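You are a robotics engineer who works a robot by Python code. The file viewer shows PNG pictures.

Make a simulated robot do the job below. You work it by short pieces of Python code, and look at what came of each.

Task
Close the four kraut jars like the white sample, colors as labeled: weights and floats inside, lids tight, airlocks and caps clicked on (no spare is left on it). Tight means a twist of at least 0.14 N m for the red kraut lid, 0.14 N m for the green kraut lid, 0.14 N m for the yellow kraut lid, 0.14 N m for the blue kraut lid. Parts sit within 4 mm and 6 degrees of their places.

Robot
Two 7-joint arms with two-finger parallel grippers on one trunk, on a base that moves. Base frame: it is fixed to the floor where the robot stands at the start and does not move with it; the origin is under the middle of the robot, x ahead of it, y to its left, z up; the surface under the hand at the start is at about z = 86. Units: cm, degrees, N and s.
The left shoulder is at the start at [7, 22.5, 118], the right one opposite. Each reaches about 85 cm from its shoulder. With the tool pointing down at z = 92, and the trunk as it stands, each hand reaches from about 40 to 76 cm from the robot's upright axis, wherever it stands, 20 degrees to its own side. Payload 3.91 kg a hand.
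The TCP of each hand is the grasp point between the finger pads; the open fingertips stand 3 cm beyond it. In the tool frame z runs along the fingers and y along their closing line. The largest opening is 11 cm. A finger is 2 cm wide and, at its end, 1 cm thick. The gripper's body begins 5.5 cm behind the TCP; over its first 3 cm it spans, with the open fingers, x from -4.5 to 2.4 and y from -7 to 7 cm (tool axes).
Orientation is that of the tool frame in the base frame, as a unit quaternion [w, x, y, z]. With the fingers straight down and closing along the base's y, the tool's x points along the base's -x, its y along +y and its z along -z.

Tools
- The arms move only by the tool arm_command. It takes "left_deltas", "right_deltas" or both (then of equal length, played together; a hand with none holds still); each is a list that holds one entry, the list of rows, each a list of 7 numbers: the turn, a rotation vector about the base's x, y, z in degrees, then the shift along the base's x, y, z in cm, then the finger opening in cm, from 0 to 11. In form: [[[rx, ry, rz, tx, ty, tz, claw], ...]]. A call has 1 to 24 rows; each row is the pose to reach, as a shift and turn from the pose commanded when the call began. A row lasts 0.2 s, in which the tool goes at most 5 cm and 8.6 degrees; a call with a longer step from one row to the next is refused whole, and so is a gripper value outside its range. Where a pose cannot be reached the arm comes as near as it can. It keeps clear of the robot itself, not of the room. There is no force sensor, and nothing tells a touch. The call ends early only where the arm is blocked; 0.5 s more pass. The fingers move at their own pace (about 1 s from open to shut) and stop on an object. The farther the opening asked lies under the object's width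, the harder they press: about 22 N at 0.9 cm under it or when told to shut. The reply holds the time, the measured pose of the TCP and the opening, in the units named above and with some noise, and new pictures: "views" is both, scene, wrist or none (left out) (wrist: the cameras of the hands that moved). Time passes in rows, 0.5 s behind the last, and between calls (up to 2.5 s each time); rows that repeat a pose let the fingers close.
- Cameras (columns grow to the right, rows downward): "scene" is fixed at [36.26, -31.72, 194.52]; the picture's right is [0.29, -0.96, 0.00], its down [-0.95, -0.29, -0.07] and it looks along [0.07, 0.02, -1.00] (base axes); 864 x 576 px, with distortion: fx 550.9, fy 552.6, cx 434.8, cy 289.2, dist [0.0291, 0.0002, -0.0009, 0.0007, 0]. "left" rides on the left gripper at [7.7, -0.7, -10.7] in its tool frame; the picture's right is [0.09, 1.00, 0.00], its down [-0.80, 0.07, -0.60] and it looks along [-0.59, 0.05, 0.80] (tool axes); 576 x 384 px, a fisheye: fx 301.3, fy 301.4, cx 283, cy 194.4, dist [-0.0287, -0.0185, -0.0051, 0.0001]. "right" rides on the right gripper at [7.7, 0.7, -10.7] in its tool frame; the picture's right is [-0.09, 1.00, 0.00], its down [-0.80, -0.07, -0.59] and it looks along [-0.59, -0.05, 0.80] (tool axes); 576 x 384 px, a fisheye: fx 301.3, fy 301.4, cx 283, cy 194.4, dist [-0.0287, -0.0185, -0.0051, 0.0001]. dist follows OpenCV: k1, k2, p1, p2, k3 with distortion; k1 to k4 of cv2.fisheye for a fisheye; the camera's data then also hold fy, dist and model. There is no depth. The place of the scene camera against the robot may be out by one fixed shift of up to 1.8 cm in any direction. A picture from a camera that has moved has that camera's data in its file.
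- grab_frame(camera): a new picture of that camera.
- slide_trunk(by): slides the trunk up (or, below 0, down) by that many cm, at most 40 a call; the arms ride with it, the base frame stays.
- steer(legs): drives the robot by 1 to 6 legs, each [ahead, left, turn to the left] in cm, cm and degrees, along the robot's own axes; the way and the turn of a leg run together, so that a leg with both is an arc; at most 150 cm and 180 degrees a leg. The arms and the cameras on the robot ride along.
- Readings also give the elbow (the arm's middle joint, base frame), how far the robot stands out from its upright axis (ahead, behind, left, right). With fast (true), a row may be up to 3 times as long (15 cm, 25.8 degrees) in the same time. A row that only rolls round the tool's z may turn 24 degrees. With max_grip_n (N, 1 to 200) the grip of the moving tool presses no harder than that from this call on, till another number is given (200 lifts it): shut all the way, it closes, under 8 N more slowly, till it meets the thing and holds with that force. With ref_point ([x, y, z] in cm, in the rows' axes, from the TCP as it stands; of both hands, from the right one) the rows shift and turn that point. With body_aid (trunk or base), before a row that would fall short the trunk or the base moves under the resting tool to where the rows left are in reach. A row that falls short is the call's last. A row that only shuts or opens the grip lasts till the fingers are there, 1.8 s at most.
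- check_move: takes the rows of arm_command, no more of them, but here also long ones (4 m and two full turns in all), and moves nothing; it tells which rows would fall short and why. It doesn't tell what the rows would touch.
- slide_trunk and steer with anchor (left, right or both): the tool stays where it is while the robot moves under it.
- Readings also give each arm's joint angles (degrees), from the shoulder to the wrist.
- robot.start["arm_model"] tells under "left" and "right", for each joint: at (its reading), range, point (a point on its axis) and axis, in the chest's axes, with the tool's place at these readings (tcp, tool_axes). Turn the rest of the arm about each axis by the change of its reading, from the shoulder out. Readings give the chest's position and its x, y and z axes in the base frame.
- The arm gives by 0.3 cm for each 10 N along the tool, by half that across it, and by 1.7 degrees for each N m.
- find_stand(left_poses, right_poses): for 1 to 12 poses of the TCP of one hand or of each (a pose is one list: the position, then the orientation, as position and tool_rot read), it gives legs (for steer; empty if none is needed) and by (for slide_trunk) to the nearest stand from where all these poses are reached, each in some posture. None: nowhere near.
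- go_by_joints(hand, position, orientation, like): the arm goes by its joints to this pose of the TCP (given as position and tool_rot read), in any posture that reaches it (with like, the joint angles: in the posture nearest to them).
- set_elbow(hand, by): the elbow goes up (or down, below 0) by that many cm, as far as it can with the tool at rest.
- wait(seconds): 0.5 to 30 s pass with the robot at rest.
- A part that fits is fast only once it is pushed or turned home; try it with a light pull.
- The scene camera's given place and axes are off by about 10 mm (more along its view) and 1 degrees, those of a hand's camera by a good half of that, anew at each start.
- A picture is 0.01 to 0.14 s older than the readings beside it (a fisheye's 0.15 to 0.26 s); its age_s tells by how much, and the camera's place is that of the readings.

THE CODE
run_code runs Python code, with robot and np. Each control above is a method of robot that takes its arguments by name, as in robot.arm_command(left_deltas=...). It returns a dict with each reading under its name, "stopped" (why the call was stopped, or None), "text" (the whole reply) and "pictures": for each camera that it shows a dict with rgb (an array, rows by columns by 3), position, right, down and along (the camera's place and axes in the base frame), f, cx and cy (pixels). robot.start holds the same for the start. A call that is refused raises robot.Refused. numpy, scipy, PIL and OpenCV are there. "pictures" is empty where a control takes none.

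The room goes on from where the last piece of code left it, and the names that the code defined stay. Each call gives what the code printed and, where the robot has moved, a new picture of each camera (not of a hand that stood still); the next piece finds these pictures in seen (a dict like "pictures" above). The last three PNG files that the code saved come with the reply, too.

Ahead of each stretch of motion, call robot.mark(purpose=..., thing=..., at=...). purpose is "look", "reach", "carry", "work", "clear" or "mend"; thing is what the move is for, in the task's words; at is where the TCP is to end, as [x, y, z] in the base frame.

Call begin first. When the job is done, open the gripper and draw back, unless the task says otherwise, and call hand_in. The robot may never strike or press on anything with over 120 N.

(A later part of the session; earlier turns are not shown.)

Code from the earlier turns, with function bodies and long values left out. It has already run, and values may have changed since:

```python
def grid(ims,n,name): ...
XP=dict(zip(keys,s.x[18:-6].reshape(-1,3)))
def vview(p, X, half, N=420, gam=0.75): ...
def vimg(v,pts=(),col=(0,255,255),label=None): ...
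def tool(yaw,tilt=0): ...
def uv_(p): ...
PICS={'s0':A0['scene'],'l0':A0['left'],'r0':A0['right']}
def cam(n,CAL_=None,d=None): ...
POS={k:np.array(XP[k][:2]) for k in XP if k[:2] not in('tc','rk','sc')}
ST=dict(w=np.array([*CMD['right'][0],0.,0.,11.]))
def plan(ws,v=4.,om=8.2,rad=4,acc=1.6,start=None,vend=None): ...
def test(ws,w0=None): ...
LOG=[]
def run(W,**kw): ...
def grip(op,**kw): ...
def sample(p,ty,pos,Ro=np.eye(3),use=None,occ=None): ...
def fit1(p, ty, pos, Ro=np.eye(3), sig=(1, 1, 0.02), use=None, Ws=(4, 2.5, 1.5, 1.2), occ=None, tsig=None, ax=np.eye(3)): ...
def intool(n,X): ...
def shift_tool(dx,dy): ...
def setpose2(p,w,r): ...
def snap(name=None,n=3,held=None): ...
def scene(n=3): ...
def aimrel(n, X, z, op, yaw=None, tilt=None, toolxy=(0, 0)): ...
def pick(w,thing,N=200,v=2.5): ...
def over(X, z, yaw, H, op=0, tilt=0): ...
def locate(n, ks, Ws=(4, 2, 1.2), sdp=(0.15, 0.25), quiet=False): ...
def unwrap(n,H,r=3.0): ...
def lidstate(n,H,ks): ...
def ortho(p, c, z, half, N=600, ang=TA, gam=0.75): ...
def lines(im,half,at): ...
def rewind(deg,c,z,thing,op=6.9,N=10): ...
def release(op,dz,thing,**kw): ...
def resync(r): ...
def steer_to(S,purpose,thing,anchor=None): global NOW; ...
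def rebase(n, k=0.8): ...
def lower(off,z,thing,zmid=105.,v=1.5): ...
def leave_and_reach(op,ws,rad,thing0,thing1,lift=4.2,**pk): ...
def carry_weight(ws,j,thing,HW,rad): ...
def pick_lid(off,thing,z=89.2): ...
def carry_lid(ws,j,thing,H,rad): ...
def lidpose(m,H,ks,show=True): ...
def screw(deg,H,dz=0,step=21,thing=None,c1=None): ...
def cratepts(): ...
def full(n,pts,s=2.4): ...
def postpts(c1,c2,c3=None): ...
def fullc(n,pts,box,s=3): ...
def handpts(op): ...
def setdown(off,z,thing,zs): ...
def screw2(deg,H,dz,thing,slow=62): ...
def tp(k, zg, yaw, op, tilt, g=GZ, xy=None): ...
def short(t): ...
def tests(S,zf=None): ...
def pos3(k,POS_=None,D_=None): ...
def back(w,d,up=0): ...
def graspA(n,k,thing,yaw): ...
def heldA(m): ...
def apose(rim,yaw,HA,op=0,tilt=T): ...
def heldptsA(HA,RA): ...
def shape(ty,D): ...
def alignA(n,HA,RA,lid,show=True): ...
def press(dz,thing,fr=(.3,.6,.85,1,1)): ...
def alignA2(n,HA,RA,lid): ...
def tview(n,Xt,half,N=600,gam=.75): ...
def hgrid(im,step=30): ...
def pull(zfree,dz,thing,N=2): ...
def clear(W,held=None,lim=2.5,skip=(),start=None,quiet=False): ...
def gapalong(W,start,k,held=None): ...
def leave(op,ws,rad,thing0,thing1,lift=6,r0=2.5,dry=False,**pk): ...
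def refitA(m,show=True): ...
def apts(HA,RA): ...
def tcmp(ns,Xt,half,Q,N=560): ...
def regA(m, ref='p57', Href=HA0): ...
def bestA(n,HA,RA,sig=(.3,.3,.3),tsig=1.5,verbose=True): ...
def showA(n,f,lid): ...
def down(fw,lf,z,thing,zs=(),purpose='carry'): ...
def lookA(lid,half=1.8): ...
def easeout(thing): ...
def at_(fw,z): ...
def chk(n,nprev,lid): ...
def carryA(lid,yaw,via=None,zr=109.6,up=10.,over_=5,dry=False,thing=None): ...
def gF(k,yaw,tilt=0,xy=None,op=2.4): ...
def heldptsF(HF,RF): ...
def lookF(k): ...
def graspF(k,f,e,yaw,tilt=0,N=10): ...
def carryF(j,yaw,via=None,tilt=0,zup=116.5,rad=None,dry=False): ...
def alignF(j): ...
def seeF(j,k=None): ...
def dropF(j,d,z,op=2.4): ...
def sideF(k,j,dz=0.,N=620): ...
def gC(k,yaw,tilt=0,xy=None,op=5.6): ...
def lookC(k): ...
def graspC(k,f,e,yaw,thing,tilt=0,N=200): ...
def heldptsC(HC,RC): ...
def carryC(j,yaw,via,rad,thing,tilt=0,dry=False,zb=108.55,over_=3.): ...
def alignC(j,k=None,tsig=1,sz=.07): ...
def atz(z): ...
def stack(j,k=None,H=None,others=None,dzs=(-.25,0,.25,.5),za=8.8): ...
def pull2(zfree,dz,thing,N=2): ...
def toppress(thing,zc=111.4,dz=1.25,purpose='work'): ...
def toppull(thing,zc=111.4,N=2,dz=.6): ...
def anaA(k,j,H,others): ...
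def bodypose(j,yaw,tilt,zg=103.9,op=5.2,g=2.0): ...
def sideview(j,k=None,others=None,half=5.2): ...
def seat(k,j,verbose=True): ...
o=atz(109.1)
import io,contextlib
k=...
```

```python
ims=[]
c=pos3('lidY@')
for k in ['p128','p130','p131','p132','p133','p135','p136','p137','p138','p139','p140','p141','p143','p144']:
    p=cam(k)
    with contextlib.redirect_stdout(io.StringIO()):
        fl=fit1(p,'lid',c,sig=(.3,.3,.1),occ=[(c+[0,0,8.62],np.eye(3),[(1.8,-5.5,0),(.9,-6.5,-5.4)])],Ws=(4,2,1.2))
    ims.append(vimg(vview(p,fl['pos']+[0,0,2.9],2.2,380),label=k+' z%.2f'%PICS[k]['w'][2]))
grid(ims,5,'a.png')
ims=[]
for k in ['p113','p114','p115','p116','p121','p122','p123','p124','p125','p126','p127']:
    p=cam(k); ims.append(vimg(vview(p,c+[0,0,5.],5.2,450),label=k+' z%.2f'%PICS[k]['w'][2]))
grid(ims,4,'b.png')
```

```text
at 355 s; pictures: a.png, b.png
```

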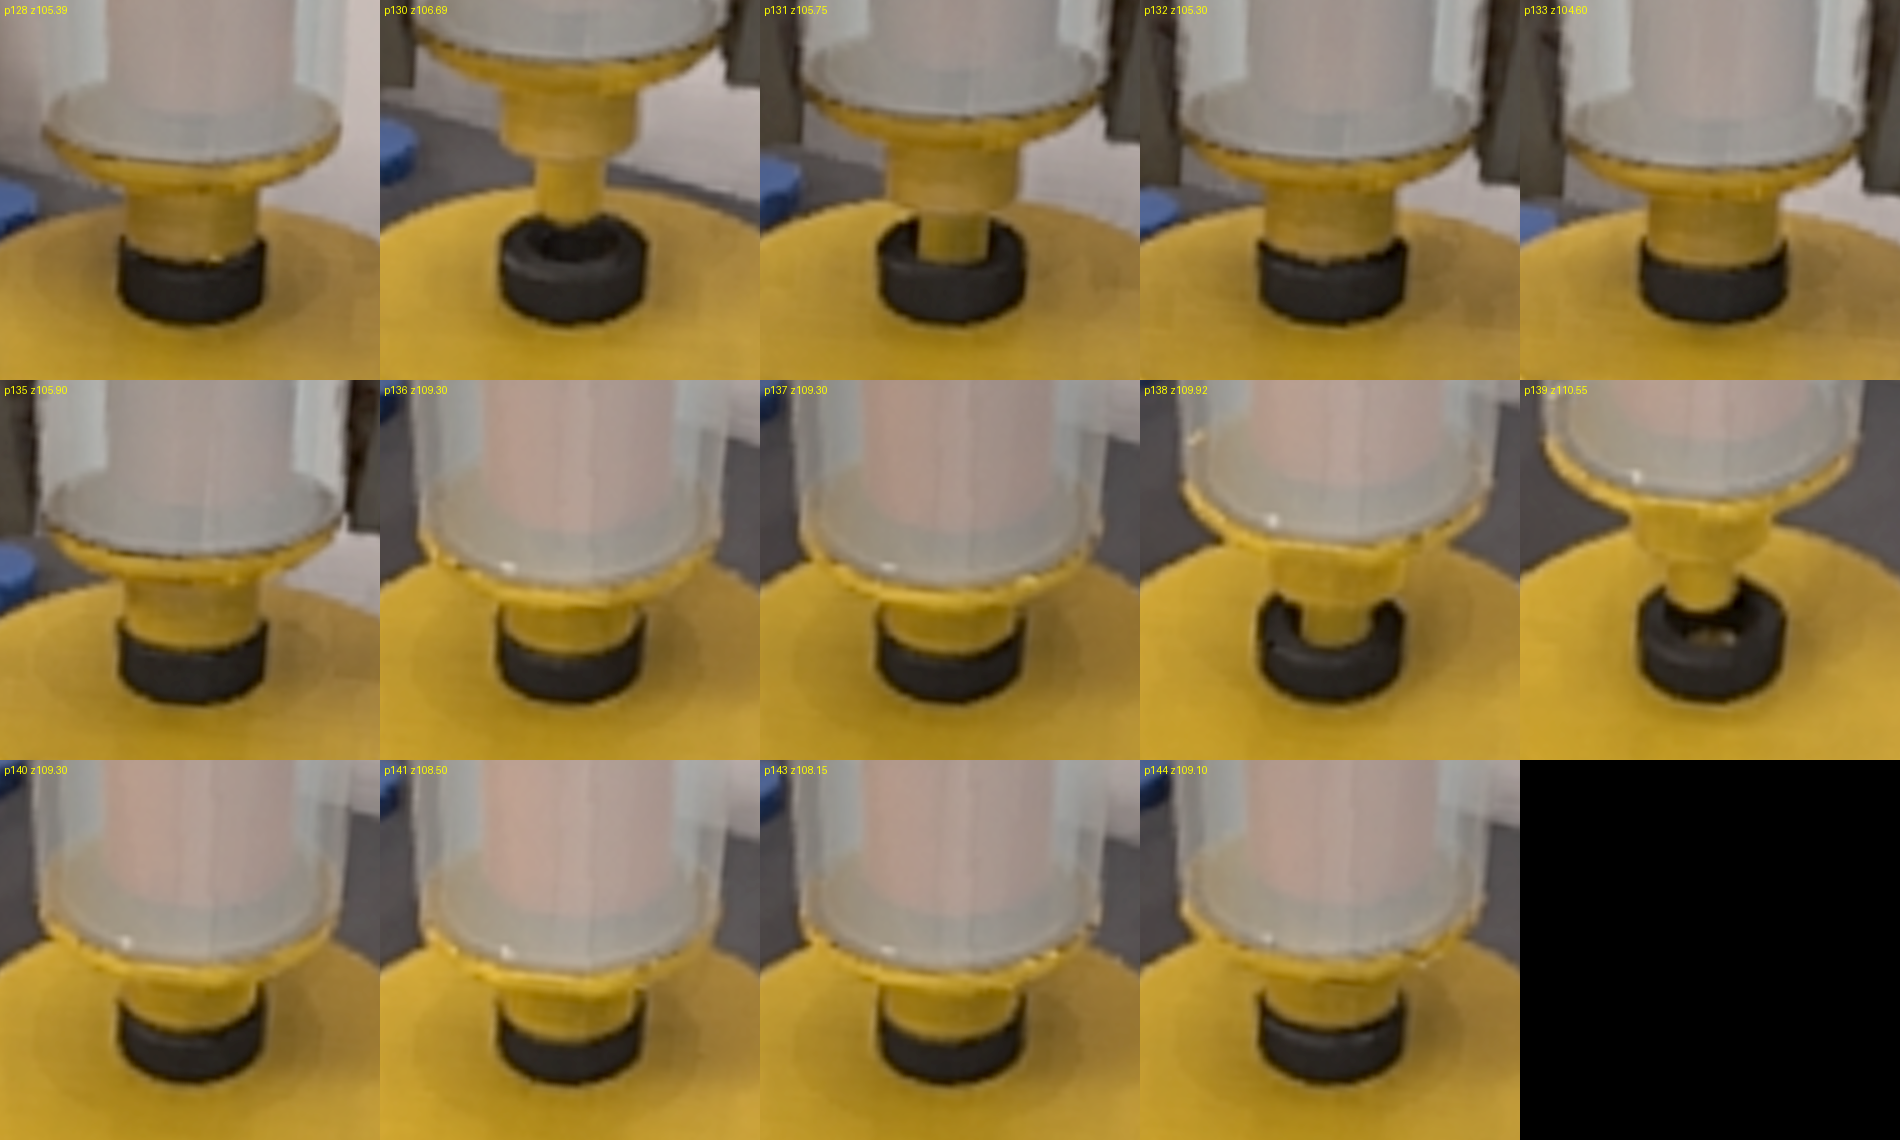

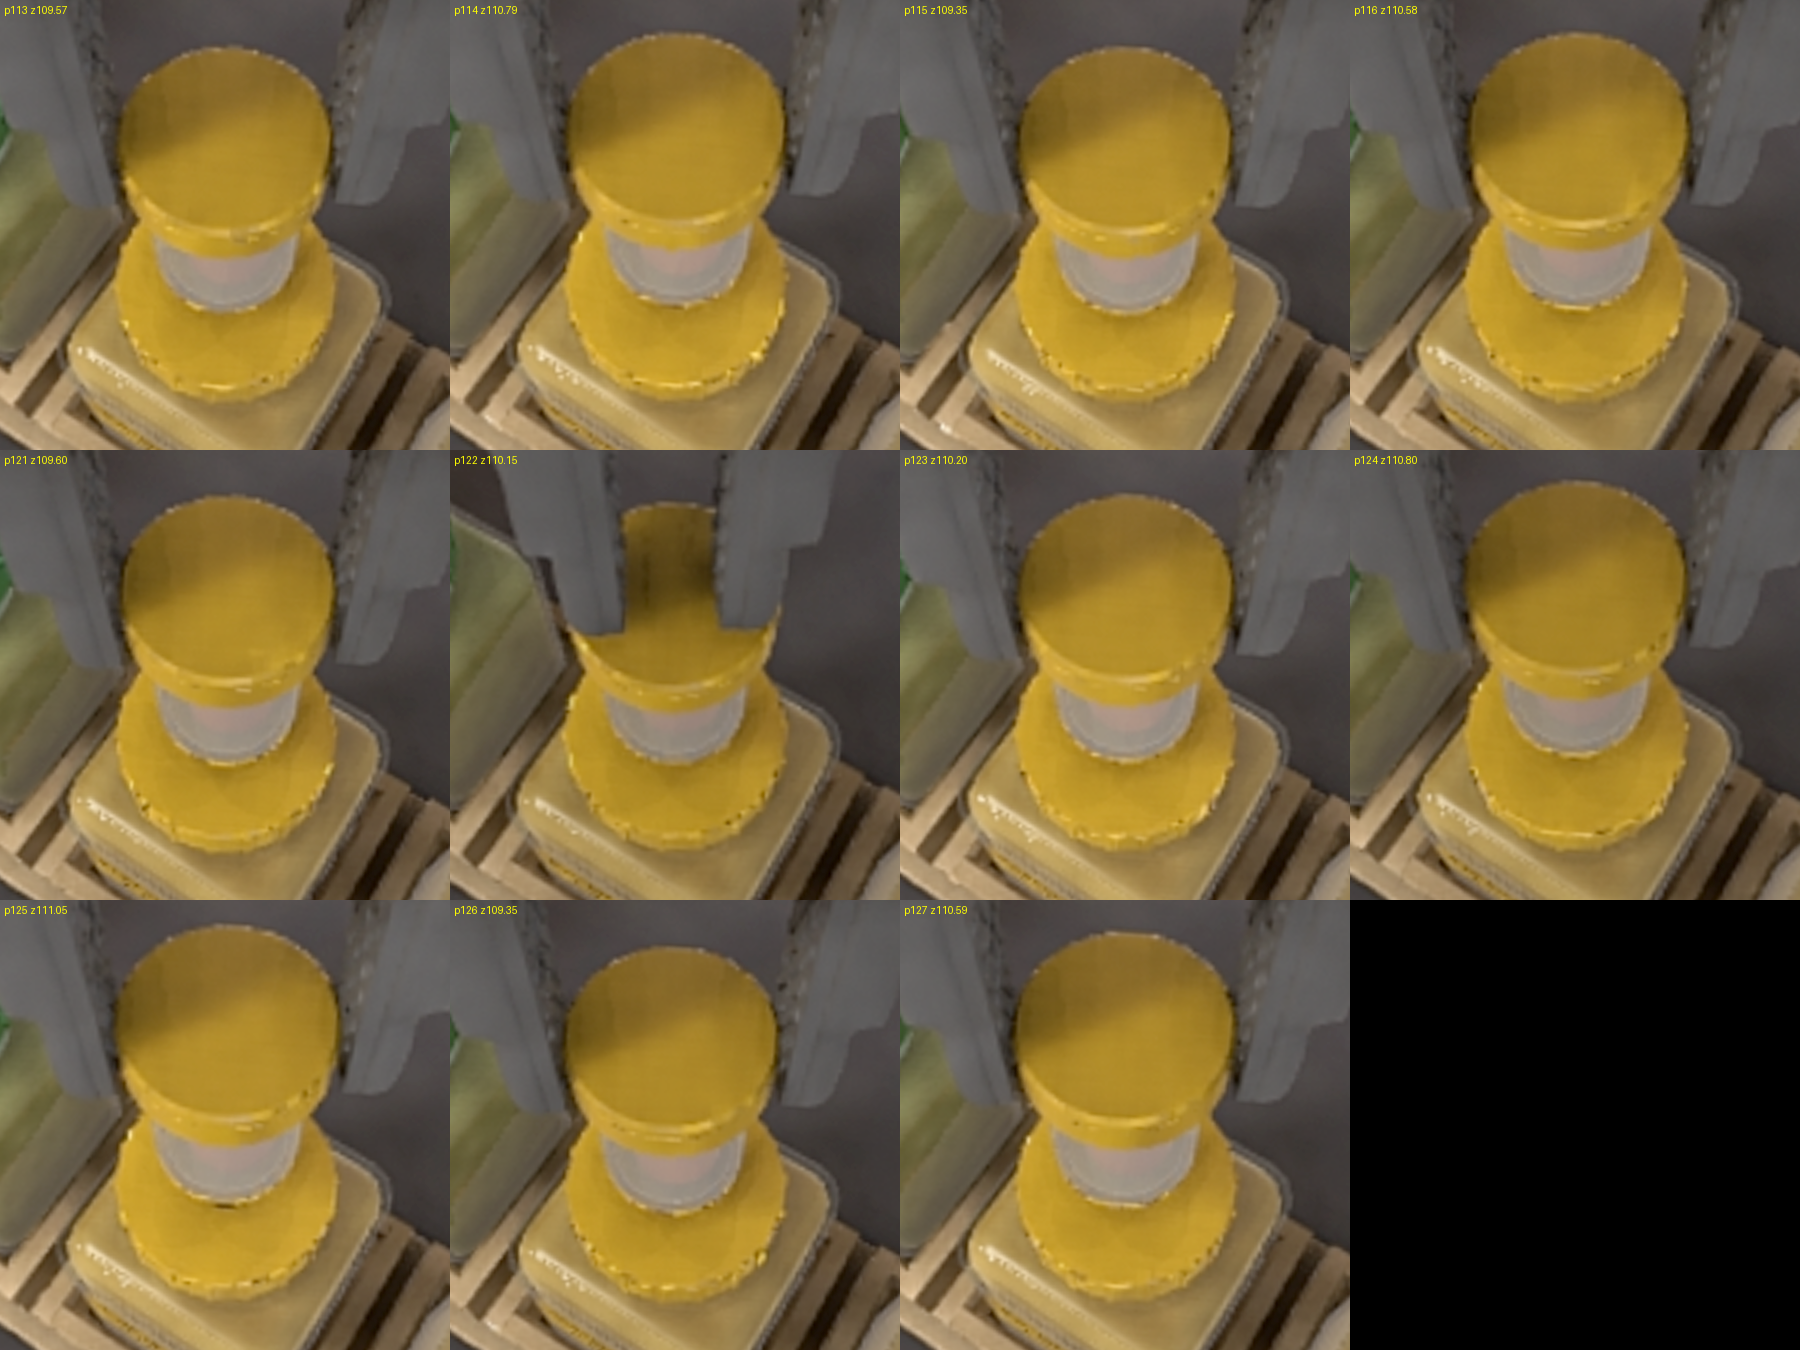

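```python
b=np.array([44.70,-24.09,105.39,12,42,5.8]); print(test([b]))
robot.mark(purpose='mend',thing='yellow airlock',at=[44.7,-24.1,105.4])
W=plan([b],v=2.5,acc=1.); g=b.copy(); g[5]=0
run(list(W)+[g],max_grip_n=200)
k0,d0=sideview('jY'); seat(k0,'jY')
w=ST['w'].copy()
robot.mark(purpose='mend',thing='yellow airlock',at=[44.7,-24.1,106.7])
run([atz(z) for z in(105.6,106.2,107.0,107.6,107.85,107.6,107.1,106.75,106.7)])
k1,d1=sideview('jY')
grid([PICS[k0]['im'],PICS[k0]['im2'],PICS[k1]['im'],PICS[k1]['im2']],2,'b.png')
```

```text
every row is in reach
t=357.3 rows 5 tcp [44.75, -24.04, 105.32] d [ 0.05  0.05 -0.07] op 3.31 q [103.0, 124.3, -102.7, 142.6, -61.6, -34.4, 125.4] elb uv [ 33. -44.] 123.58 chest z 127.48 [50.0, -300.0] {}
p145 errs cam,tcp,rotcam,rottcp [ 0.07  0.1   0.04  0.05  0.05 -0.07 -0.1   0.38 -0.22 -0.02  0.32 -0.19]
p145 cmd z 105.39 hand-lid (fwd,left,up) [-1.49 -0.02  5.9 ] lid [ 46.2  -23.7   99.48] 148 0.37
p145 jY el 25 dist 16.5 dark 0.727 h 0.758
t=359.5 rows 9 tcp [44.82, -23.93, 106.62] d [ 0.12  0.16 -0.08] op 3.31 q [105.0, 123.9, -101.3, 143.0, -65.4, -33.2, 127.4] elb uv [ 34. -44.] 123.73 chest z 127.83 [40.0, -300.0] {}
p146 errs cam,tcp,rotcam,rottcp [ 0.03  0.12 -0.09  0.12  0.16 -0.08 -0.13  0.39 -0.18 -0.02  0.32 -0.19]
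p146 cmd z 106.7 hand-lid (fwd,left,up) [-1.4  -0.01  7.23] lid [ 46.13 -23.68  99.4 ] 146 0.31
at 359 s; pictures: scene, right, b.png
```

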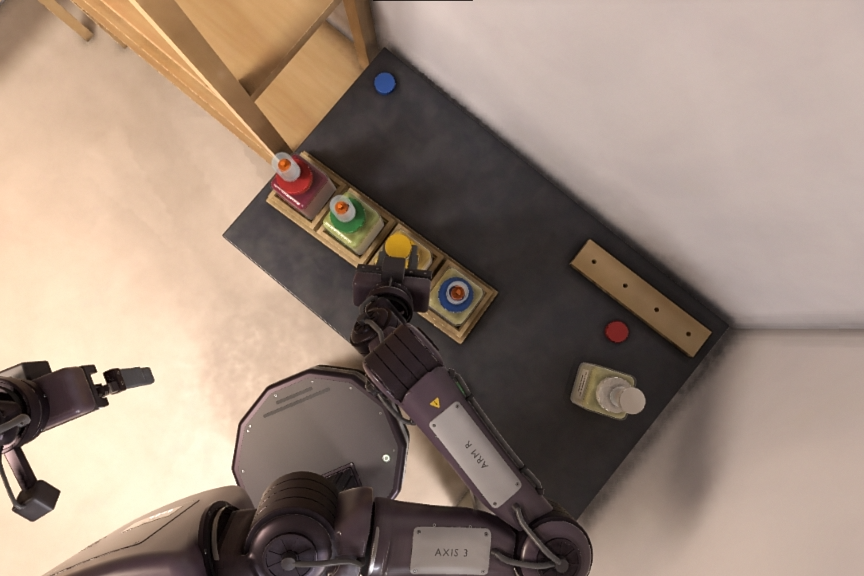

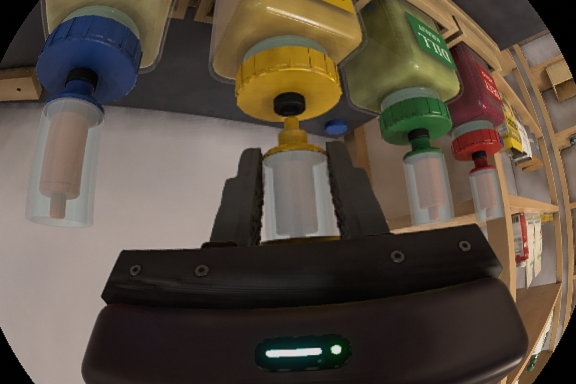

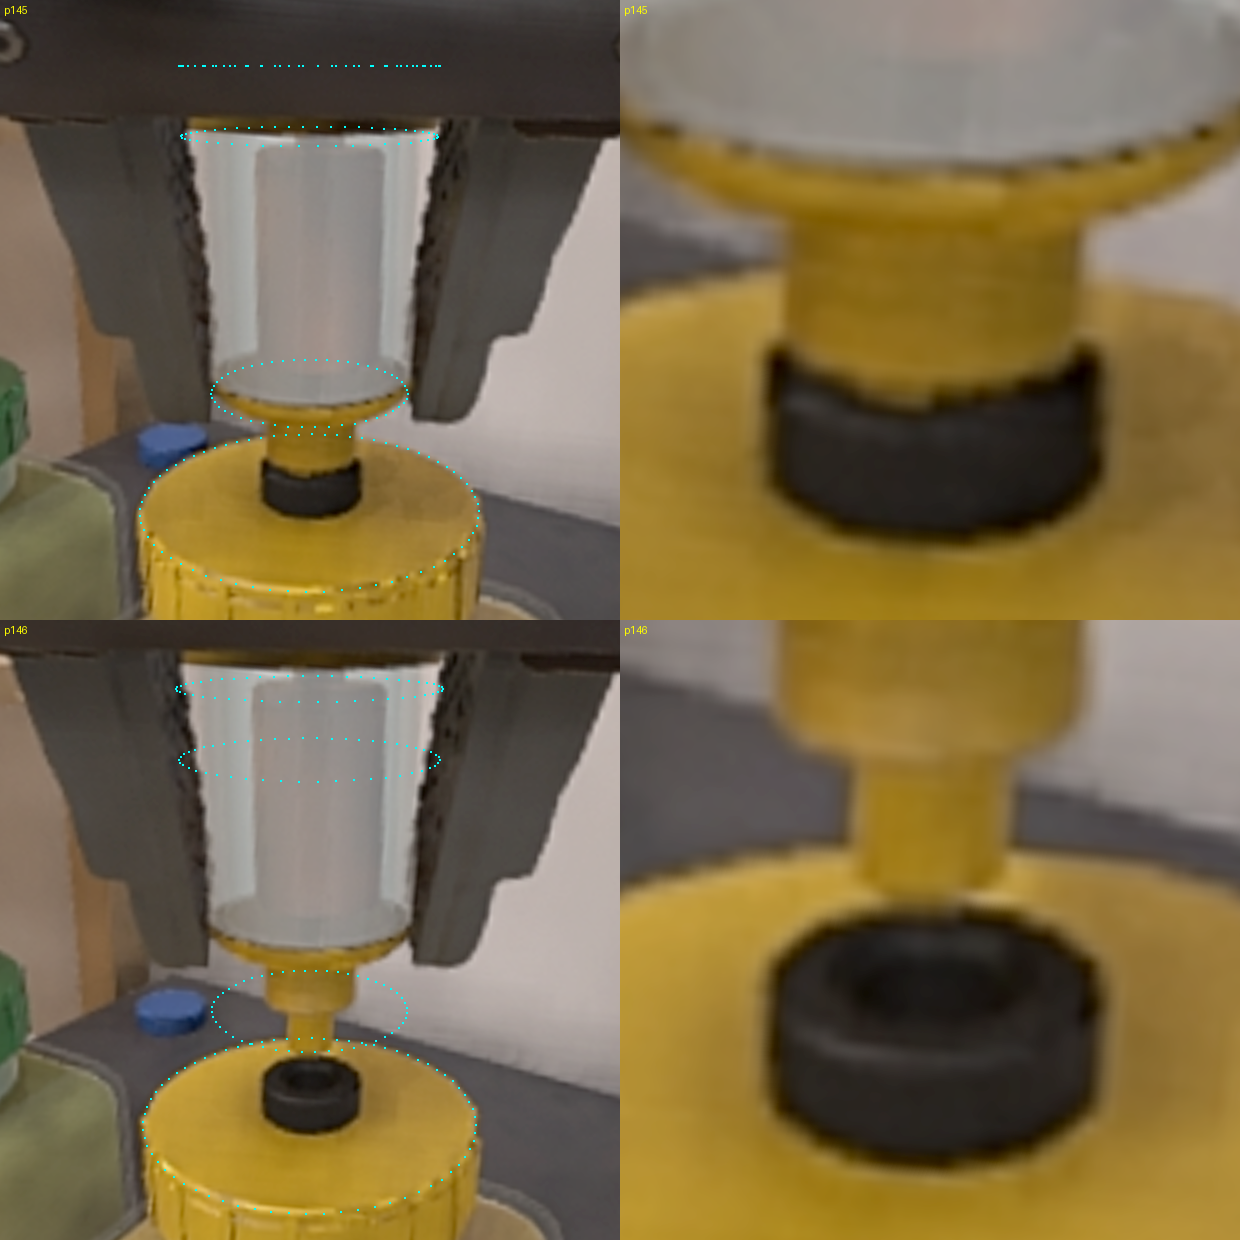

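```python
down(-.06,0,104.5,'yellow airlock',zs=[106.5,106.2,105.85,105.55,105.25,104.95,104.7,104.55,104.5],purpose='work')
k1,d1=sideview('jY'); seat(k1,'jY')
grid([PICS[k1]['im'],PICS[k1]['im2']],2,'b.png')
```

```text
t=361.5 rows 10 tcp [44.6, -24.14, 105.09] d [-0.04 -0.04  0.59] op 3.31 q [103.5, 125.6, -105.4, 142.5, -58.2, -36.2, 122.2] elb uv [ 33. -44.] 123.47 chest z 127.84 [50.0, -300.0] {}
p147 errs cam,tcp,rotcam,rottcp [-0.01  0.02  0.74 -0.04 -0.04  0.59  0.09 -0.49 -0.26  0.11 -0.54 -0.3 ]
p147 cmd z 104.5 hand-lid (fwd,left,up) [-1.49 -0.03  5.72] lid [ 46.07 -23.77  99.32] 158 0.34
p147 jY el 24 dist 16.4 dark 0.671 h 0.691
at 362 s; pictures: scene, right, b.png
```

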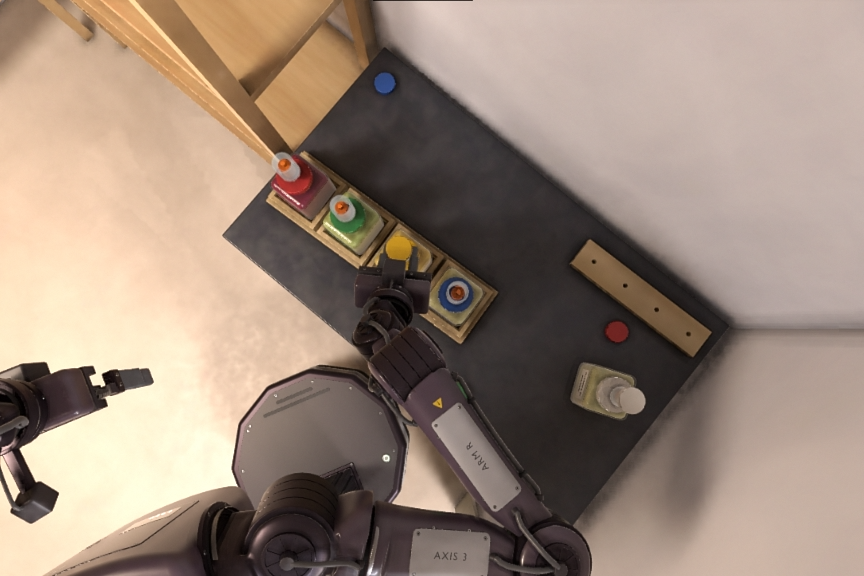

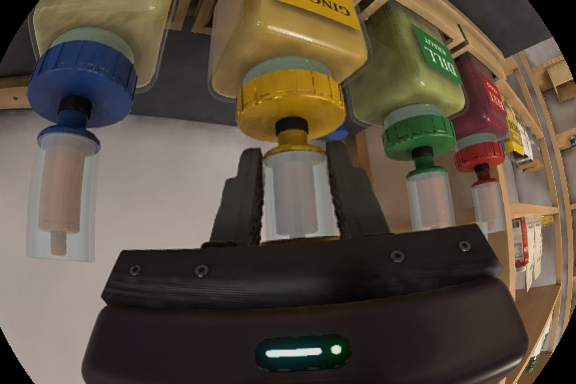

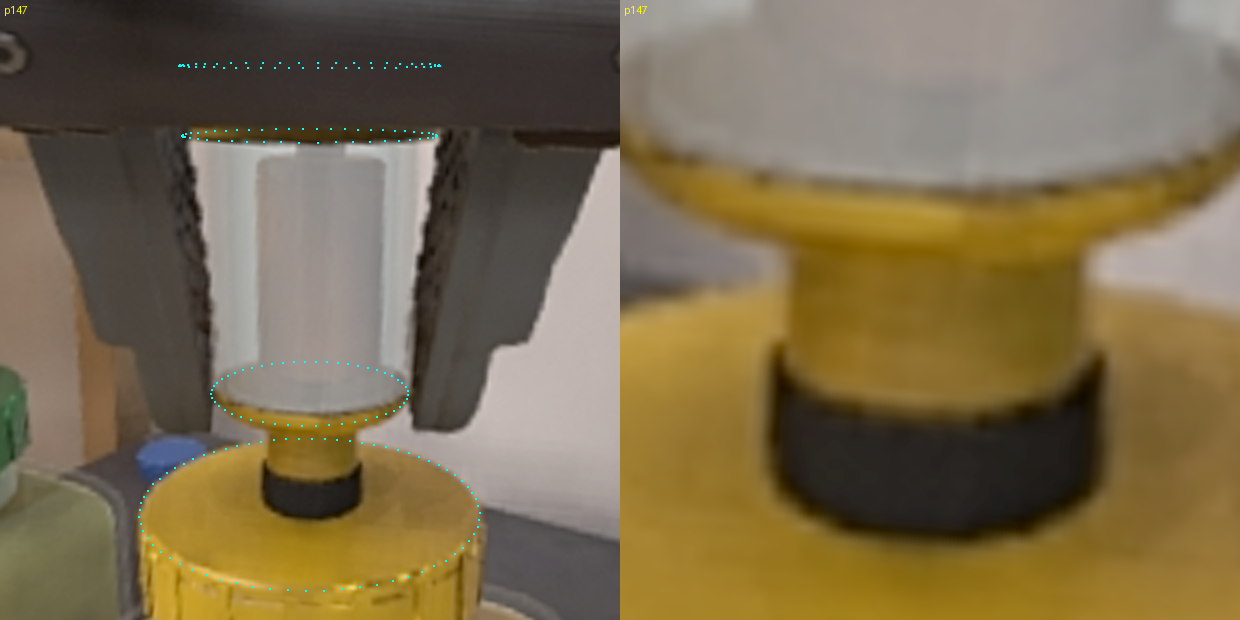

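```python
pull2(105.17,.6,'yellow airlock',N=1.5)
k1,d1=sideview('jY'); seat(k1,'jY')
grid([PICS[k1]['im'],PICS[k1]['im2']],2,'b.png')
```

```text
t=362.4 rows 2 tcp [44.64, -24.13, 105.11] d [-0.   -0.03 -0.06] op 3.31 q [103.4, 124.8, -104.5, 142.5, -60.0, -35.6, 123.9] elb uv [ 33. -44.] 123.64 chest z 127.8 [50.0, -300.0] {}
t=363.0 rows 1 tcp [44.63, -24.12, 105.1] d [-0.01 -0.02 -0.07] op 3.33 q [103.4, 124.7, -104.6, 142.5, -59.9, -35.7, 123.9] elb uv [ 33. -44.] 123.64 chest z 127.82 [50.0, -300.0] {}
t=364.6 rows 5 tcp [44.82, -24.01, 105.63] d [ 0.18  0.09 -0.14] op 3.36 q [103.4, 124.5, -103.0, 142.7, -61.7, -34.6, 125.2] elb uv [ 33. -44.] 123.63 chest z 127.82 [50.0, -300.0] {}
p148 errs cam,tcp,rotcam,rottcp [ 0.06  0.25 -0.07  0.18  0.09 -0.14 -0.07  0.26 -0.28 -0.05  0.28 -0.08]
p148 cmd z 105.77 hand-lid (fwd,left,up) [-1.47 -0.04  6.2 ] lid [ 46.17 -23.62  99.49] 147 0.34
p148 jY el 26 dist 16.6 dark 0.661 h 0.688
at 365 s; pictures: scene, right, b.png
```

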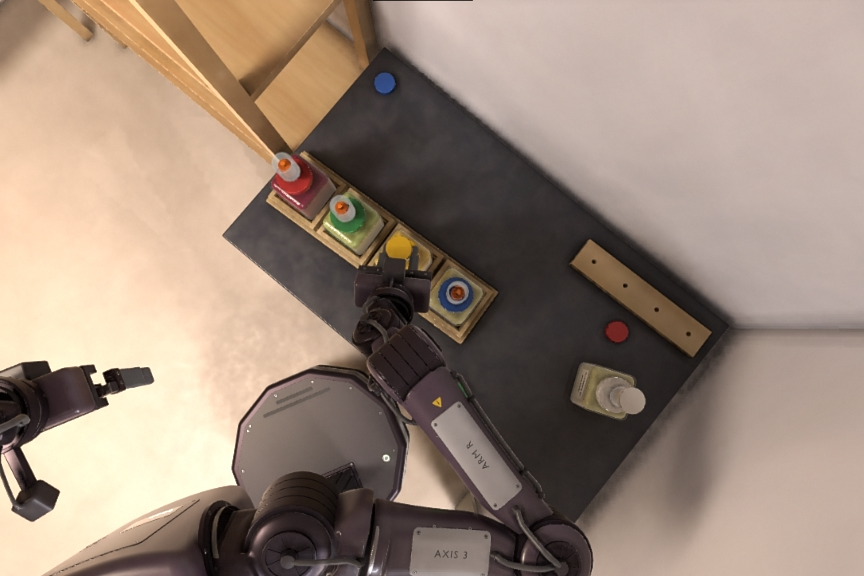

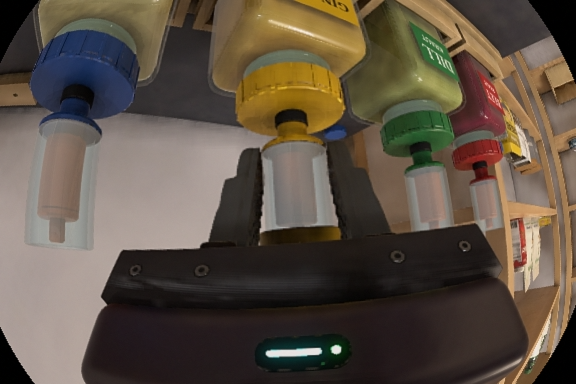

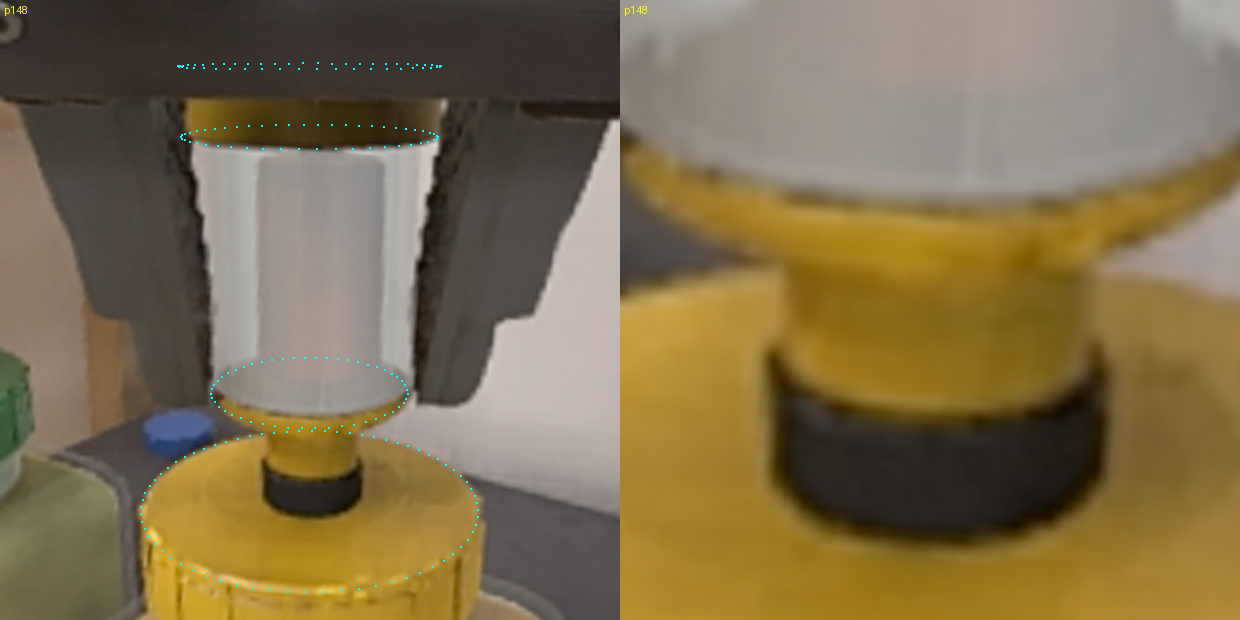

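```python
w=ST['w'].copy(); w[5]=6.0
g=gC('capR',-20); h=g.copy(); h[2]+=2.8; print(h)
a=w.copy(); a[2]+=7.5; a[4]=38
b=np.array([h[0]+.5,h[1]+3,115.,-20,0,5.6]); b2=h.copy(); b2[2]=100
ws=[a,b,b2,h]
for rad in([3,9,3],):
    W=plan(ws,rad=rad,start=w,vend=.5); c=clear(W,start=w,lim=3.5); print(test(list(W[:24]),w)); print(test(ws,w))
print(np.round(W,1))
```

```text
[ 45.86 -66.68  92.02 -20.     0.     5.6 ]
rows 21 clearances {'finger-jY': (0.5, 2.7), 'body-jB': (2.5, 0.0), 'body-jY': (3.3, 0.0), 'finger-jB': (2.9, 6.3), 'camera-sample': (0.0, 19.0), 'finger-capR': (2.0, 21.0), 'body-sample': (3.1, 20.7), 'finger-table': (3.0, 21.0), 'finger-rack': (3.1, 21.0)}
every row is in reach
every row is in reach
[[ 44.6 -24.1 106.7  12.   41.5   6. ]
 [ 44.6 -24.1 109.1  12.   40.2   6. ]
 [ 44.7 -24.9 112.6  11.4  37.7   6. ]
 [ 44.8 -28.5 113.5   8.5  33.8   6. ]
 [ 45.  -32.3 113.6   5.4  30.1   5.9]
 [ 45.2 -36.2 113.8   2.3  26.4   5.9]
 [ 45.3 -40.  114.   -0.8  22.7   5.8]
 [ 45.5 -43.8 114.1  -3.9  19.1   5.8]
 [ 45.7 -47.7 114.3  -7.   15.4   5.8]
 [ 45.8 -51.5 114.5 -10.1  11.7   5.7]
 [ 46.  -55.3 114.6 -13.2   8.    5.7]
 [ 46.1 -59.1 114.2 -16.2   4.5   5.6]
 [ 46.2 -62.5 112.5 -18.7   1.6   5.6]
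 [ 46.2 -64.7 109.3 -19.9   0.2   5.6]
 [ 46.  -65.6 105.6 -20.    0.    5.6]
 [ 45.9 -66.3 101.8 -20.    0.    5.6]
 [ 45.9 -66.6  98.4 -20.    0.    5.6]
 [ 45.9 -66.7  95.7 -20.    0.    5.6]
 [ 45.9 -66.7  93.8 -20.    0.    5.6]
 [ 45.9 -66.7  92.5 -20.    0.    5.6]
 [ 45.9 -66.7  92.  -20.    0.    5.6]]
at 365 s; pictures: scene
```

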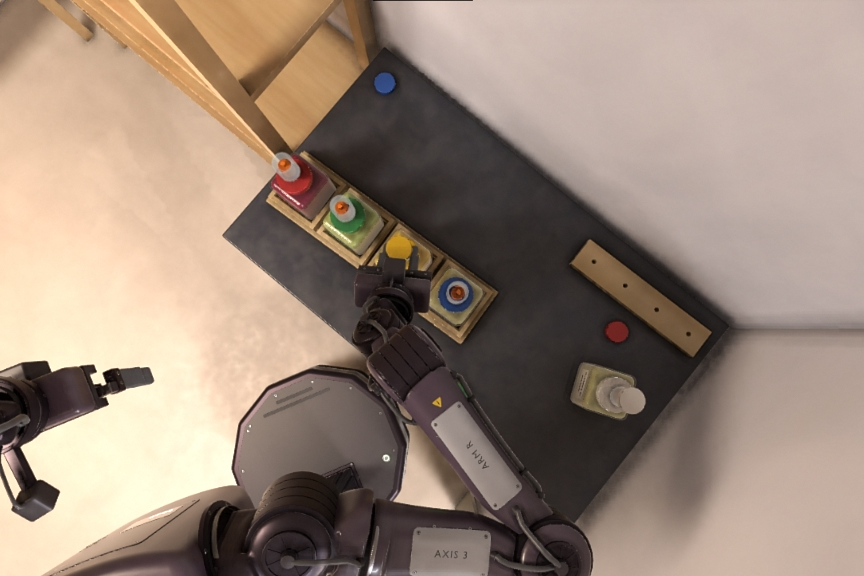

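```python
w=ST['w'].copy(); w[5]=6.6
for yaw in(-35,-45,-55,45,55):
    g=gC('capR',yaw); h=g.copy(); h[2]+=2.8
    a=w.copy(); a[2]+=8.8; a[4]=36
    b=np.array([h[0]+.5,h[1]+3,115.5,yaw,0,5.6]); b2=h.copy(); b2[2]=100
    ws=[a,b,b2,h,g]; print(yaw)
    W=plan(ws,rad=[2.5,9,3,.1],start=w,vend=.5); c=clear(W,start=w,lim=3.5); print(test(ws,w))
print(uv_(POS['capR']),uv_(XP['scap'][:2]))
```

```text
-35
rows 22 clearances {'finger-jB': (3.2, 0.0), 'finger-jY': (1.1, 2.3), 'body-jB': (2.5, 0.0), 'body-jY': (3.3, 0.0), 'camera-sample': (1.8, 22.0), 'finger-sample': (3.4, 17.7), 'body-sample': (1.9, 19.7), 'finger-rack': (2.3, 22.0), 'finger-capR': (0.7, 20.7), 'finger-table': (0.2, 22.0)}
every row is in reach
-45
rows 22 clearances {'finger-jB': (3.2, 0.0), 'finger-jY': (1.1, 2.3), 'body-jB': (2.5, 0.0), 'body-jY': (3.3, 0.0), 'finger-sample': (2.7, 17.7), 'body-sample': (1.0, 19.7), 'finger-rack': (1.7, 20.0), 'finger-capR': (0.7, 20.7), 'finger-table': (0.2, 22.0), 'camera-sample': (2.9, 22.0)}
every row is in reach
-55
rows 22 clearances {'finger-jB': (3.2, 0.0), 'finger-jY': (1.1, 2.3), 'body-jB': (2.5, 0.0), 'body-jY': (3.3, 0.0), 'finger-sample': (2.1, 17.7), 'body-sample': (0.2, 20.0), 'finger-rack': (1.2, 20.0), 'finger-capR': (0.7, 20.7), 'finger-table': (0.2, 22.0)}
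every row is in reach
45
rows 22 clearances {'finger-jB': (3.2, 0.0), 'finger-jY': (1.1, 2.3), 'body-jB': (2.5, 0.0), 'body-jY': (3.3, 0.0), 'finger-sample': (2.1, 17.7), 'body-sample': (0.2, 20.0), 'finger-rack': (0.2, 22.0), 'finger-capR': (0.7, 20.7), 'finger-table': (0.2, 22.0), 'camera-sample': (3.3, 22.0)}
every row is in reach
55
rows 22 clearances {'finger-jB': (3.2, 0.0), 'finger-jY': (1.1, 2.3), 'body-jB': (2.5, 0.0), 'body-jY': (3.3, 0.0), 'finger-sample': (1.7, 22.0), 'body-sample': (-0.2, 22.0), 'finger-rack': (0.2, 22.0), 'finger-capR': (0.7, 20.7), 'finger-table': (0.2, 22.0)}
every row is in reach
[ 67.81 -44.18] [ 56.87 -47.57]
at 365 s; pictures: scene
```

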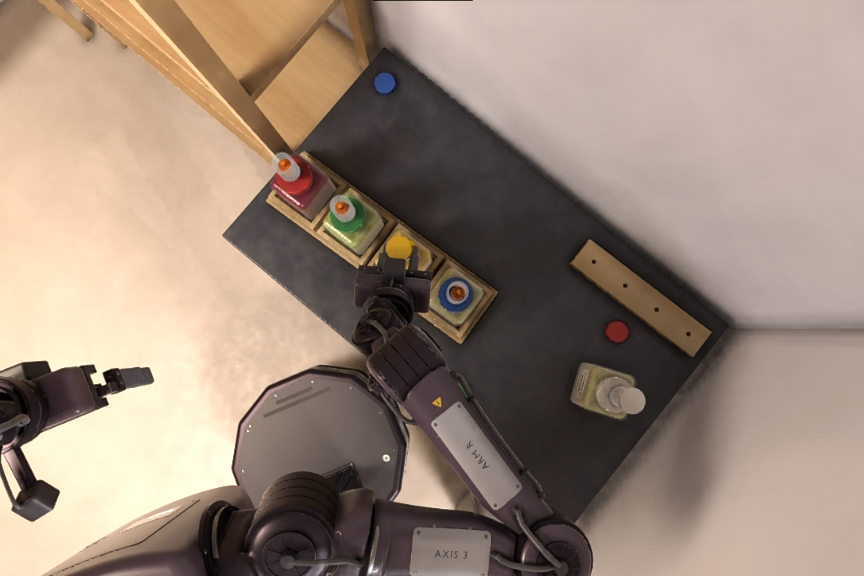

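```python
w=ST['w'].copy(); w[5]=6.6; yaw=-36
g=gC('capR',yaw); h=g.copy(); h[2]+=2.8
a=w.copy(); a[2]+=8.8; a[4]=36
b=np.array([h[0]+1.5,h[1]+2,115.5,yaw,0,5.6]); b2=h.copy(); b2[2]=101; b2[0]+=.8
ws=[a,b,b2,h]
W=plan(ws,rad=[2.5,9,3],start=w,vend=.5); c=clear(W,start=w,lim=3.5); t_=test(list(W),w); print(t_)
if t_.startswith('every') and all(v[0]>1 for v in c.values()):
    robot.mark(purpose='clear',thing='yellow airlock',at=[round(float(x),1) for x in w[:3]]); grip(6.6,max_grip_n=200)
    k=snap(); seat(k,'jY')
    robot.mark(purpose='reach',thing='red cap',at=[round(float(x),1) for x in h[:3]]); run(W)
    n,f,e=lookC('capR')
```

```text
rows 21 clearances {'finger-jB': (3.2, 0.0), 'finger-jY': (1.1, 2.3), 'body-jB': (2.5, 0.0), 'body-jY': (3.3, 0.0), 'camera-sample': (2.8, 20.0), 'body-sample': (1.9, 21.0), 'finger-sample': (3.4, 21.0), 'finger-rack': (2.5, 21.0), 'finger-capR': (2.0, 21.0), 'finger-table': (3.0, 21.0)}
every row is in reach
t=365.5 rows 1 tcp [44.8, -24.03, 105.65] d [ 0.16  0.07 -0.12] op 6.57 q [103.4, 124.5, -102.9, 142.7, -61.8, -34.4, 125.3] elb uv [ 33. -44.] 123.63 chest z 127.82 [50.0, -300.0] {}
p149 errs cam,tcp,rotcam,rottcp [ 0.03  0.23 -0.04  0.16  0.07 -0.12 -0.06  0.32 -0.29 -0.05  0.28 -0.08]
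p149 jY el 27 dist 16.6 dark 0.66 h 0.688
t=370.1 rows 21 tcp [45.9, -66.67, 91.79] d [ 0.04  0.01 -0.23] op 5.64 q [47.3, 105.6, -102.5, 55.4, -46.3, 37.4, 129.6] elb uv [ 41. -37.] 131.23 chest z 127.59 [80.0, -360.0] {}
p150 errs cam,tcp,rotcam,rottcp [ 0.07  0.09 -0.    0.04  0.01 -0.23  0.33  0.21 -0.08  0.4   0.11 -0.11]
fit [ 45.88 -66.64  86.03] [ 45.86 -66.68] 122 0.21 err [ 0.05  0.04 -0.09] in tool [-0.01 -0.03  5.89]
at 370 s; pictures: scene, right, a.png
```

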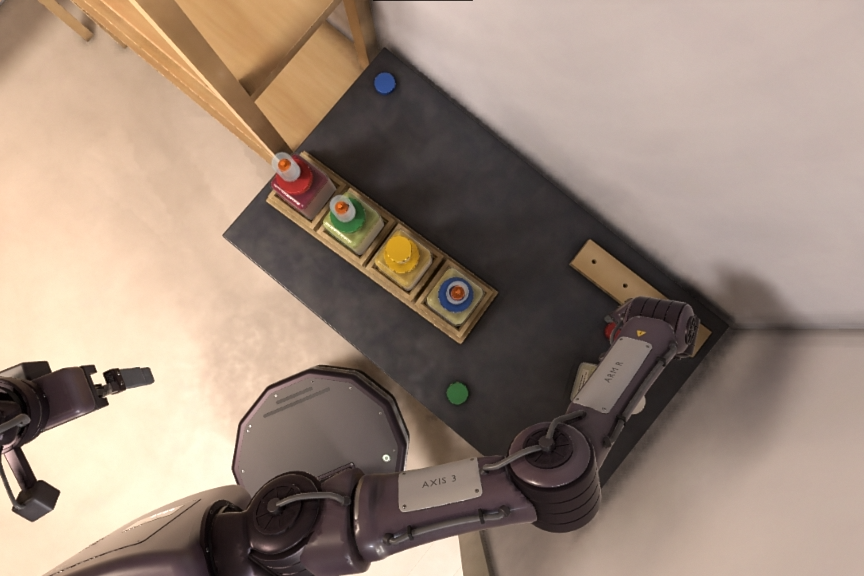

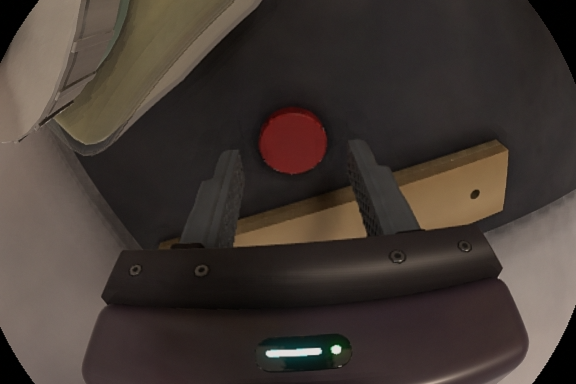

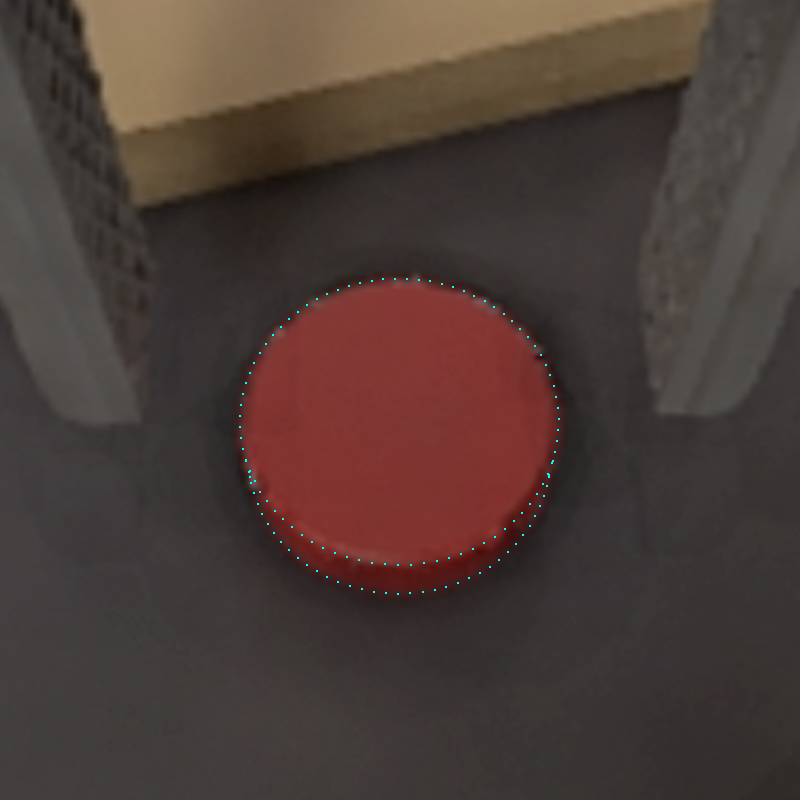

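```python
m,HC,RC=graspC('capR',f,e,-36,'red cap')
w=ST['w'].copy()
a=w.copy(); a[2]=104; a[0]+=1.2; a[1]+=.5
mid=np.array([53.5,-38,115.5,20,0,0])
for yaw in(60,70):
    carryC('jR',yaw,[a,mid],[6,12,2.2],'red cap',dry=True,over_=4.)
```

```text
t=372.5 rows 5 tcp [45.69, -66.7, 89.37] d [-0.16 -0.03  0.06] op 3.97 q [49.9, 102.7, -109.5, 53.9, -40.7, 38.3, 133.3] elb uv [ 42. -36.] 130.02 chest z 127.59 [80.0, -360.0] {}
p151 errs cam,tcp,rotcam,rottcp [-0.07  0.    0.   -0.16 -0.03  0.06  0.41  0.39 -0.12  0.36  0.37 -0.11]
bottom in tool [-0.22 -0.    3.22] tilt [-0.21 -0.26] [0.02 0.02 0.04 0.52 0.48] 99 0.14 pos [ 45.92 -66.79  86.11]
rows 27 clearances {'finger-table': (0.3, 0.0), 'finger-rack': (2.3, 1.3), 'body-sample': (1.8, 0.0), 'camera-sample': (1.9, 0.0), 'held-table': (0.0, 0.0), 'held-rack': (1.7, 1.3), 'held-jR': (0.4, 27.0), 'finger-jR': (0.6, 27.0)}
every row is in reach 27
[58.3, 58.3, 58.2, 58.0, 57.5, 55.7, 52.5, 49.0, 45.6, 42.3, 39.0, 35.8, 32.6, 29.3, 25.8, 22.0, 18.1, 14.3, 10.7, 7.7, 5.5, 4.4, 4.4, 3.8, 2.5, 1.4, 0.7, 0.4]
rows 27 clearances {'finger-table': (0.3, 0.0), 'finger-rack': (2.3, 1.3), 'body-sample': (1.8, 0.0), 'camera-sample': (1.9, 0.0), 'held-table': (0.0, 0.0), 'held-rack': (1.7, 1.3), 'held-jR': (0.4, 27.0), 'finger-jR': (0.6, 27.0)}
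every row is in reach 27
[58.3, 58.3, 58.2, 58.0, 57.5, 55.7, 52.5, 49.0, 45.6, 42.3, 39.0, 35.8, 32.6, 29.3, 25.8, 22.0, 18.1, 14.3, 10.7, 7.7, 5.5, 4.4, 4.4, 3.8, 2.5, 1.4, 0.7, 0.4]
at 373 s; pictures: scene, right, a.png
```

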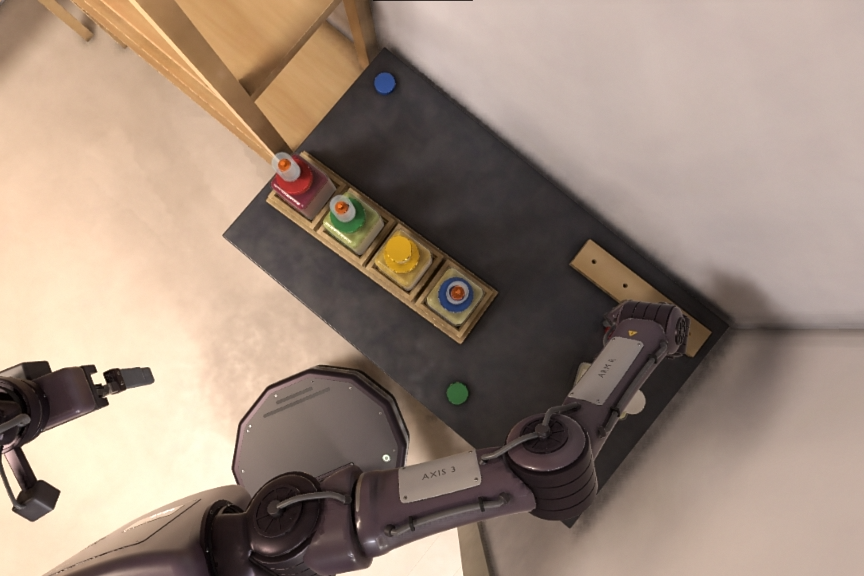

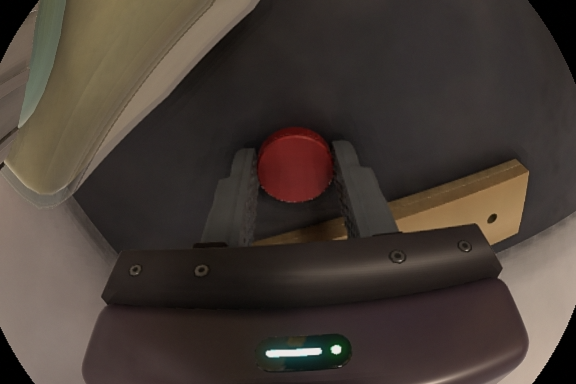

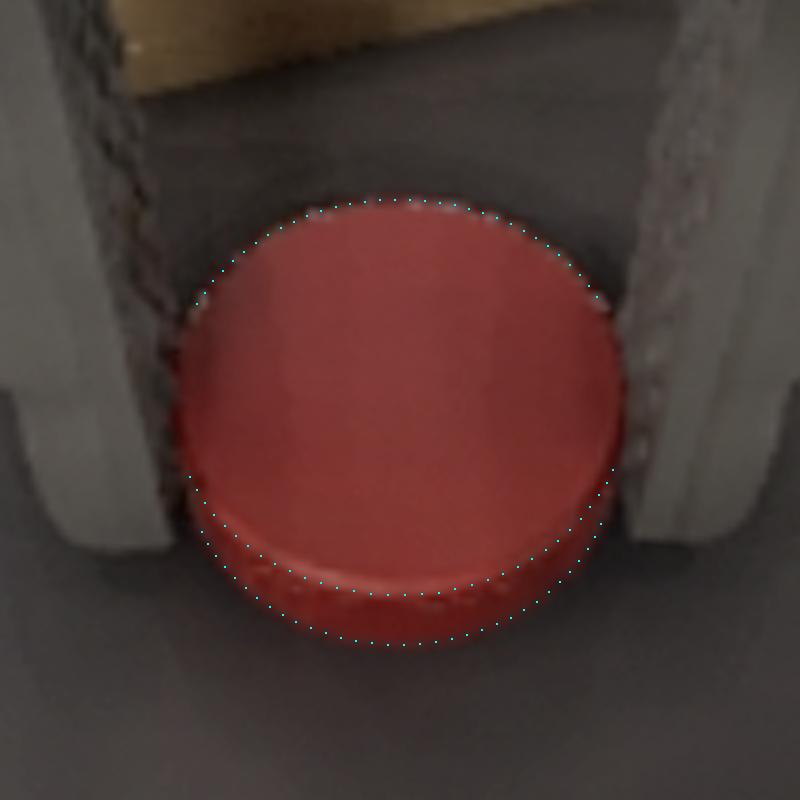

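```python
def carryC(j,yaw,via,rad,thing,tilt=0,dry=False,zb=108.55,over_=3.,v=4.,vend=.25,acc=1.6):
    w=ST['w'].copy(); Rt=tool(yaw,tilt); e=np.array([*(np.r_[POS['a'+j[1]+'@']-[.12,.03],zb]-Rt@HC),yaw,tilt,0]); b=e.copy(); b[2]+=over_
    ws=via+[b,e]; W=plan(ws,rad=rad,vend=vend,v=v,acc=acc); c=clear(W,heldptsC(HC,RC),start=np.r_[w[:5],4.0],lim=3.5); t_=test(list(W[-24:]) if len(W)<=24 else ws); print(t_,len(W)); print(gapalong(W,w,j,heldptsC(HC,RC)))
    if dry or len(W)>24 or not t_.startswith('every') or any(v[0]<1.5 for k,v in c.items() if k[1] not in(j,'table')): return None
    robot.mark(purpose='carry',thing=thing,at=[round(float(x),1) for x in e[:3]]); return run(W)
a=w.copy(); a[2]=103; a[0]+=1.2; a[1]+=.5
mid=np.array([53.5,-38,115.8,20,0,0])
r=carryC('jR',70,[a,mid],[7,12,2.2],'red cap',over_=3.6,v=4.75,vend=.27,acc=1.8)
if r: k,d1,d2=alignC('jR')
```

```text
rows 24 clearances {'finger-table': (0.3, 0.0), 'finger-rack': (2.3, 1.3), 'body-sample': (1.8, 0.0), 'camera-sample': (1.9, 0.0), 'held-table': (0.0, 0.0), 'held-rack': (1.7, 1.3), 'finger-jR': (0.6, 24.0), 'held-jR': (0.4, 24.0)}
every row is in reach 24
[58.3, 58.3, 58.1, 57.9, 56.4, 53.2, 49.3, 45.5, 41.8, 38.2, 34.5, 30.8, 26.9, 22.4, 17.9, 13.6, 9.8, 6.8, 4.7, 4.1, 3.9, 2.8, 1.5, 0.8, 0.4]
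t=377.7 rows 24 tcp [53.4, -2.25, 111.56] d [ 0.04 -0.05 -0.21] op 3.97 q [-44.8, 145.9, 30.3, 82.4, -65.1, 39.4, 97.6] elb uv [ 40. -10.] 144.35 chest z 127.83 [80.0, -270.0] {}
p152 errs cam,tcp,rotcam,rottcp [ 0.    0.06 -0.11  0.04 -0.05 -0.21 -0.23  0.03 -0.12 -0.16  0.03 -0.11]
cap in tool [-0.26 -0.    3.32] was [-0.22 -0.    3.22] axis [-1.19  0.13]
rim-bottom [ 0.04 -0.12 -0.35] by lid [ 0.02 -0.1  -0.4 ] rim [ 53.59  -1.96 107.97] 49 0.23 lid [53.56 -1.98 99.31] 105 0.33
at 378 s; pictures: scene, right, a.png
```

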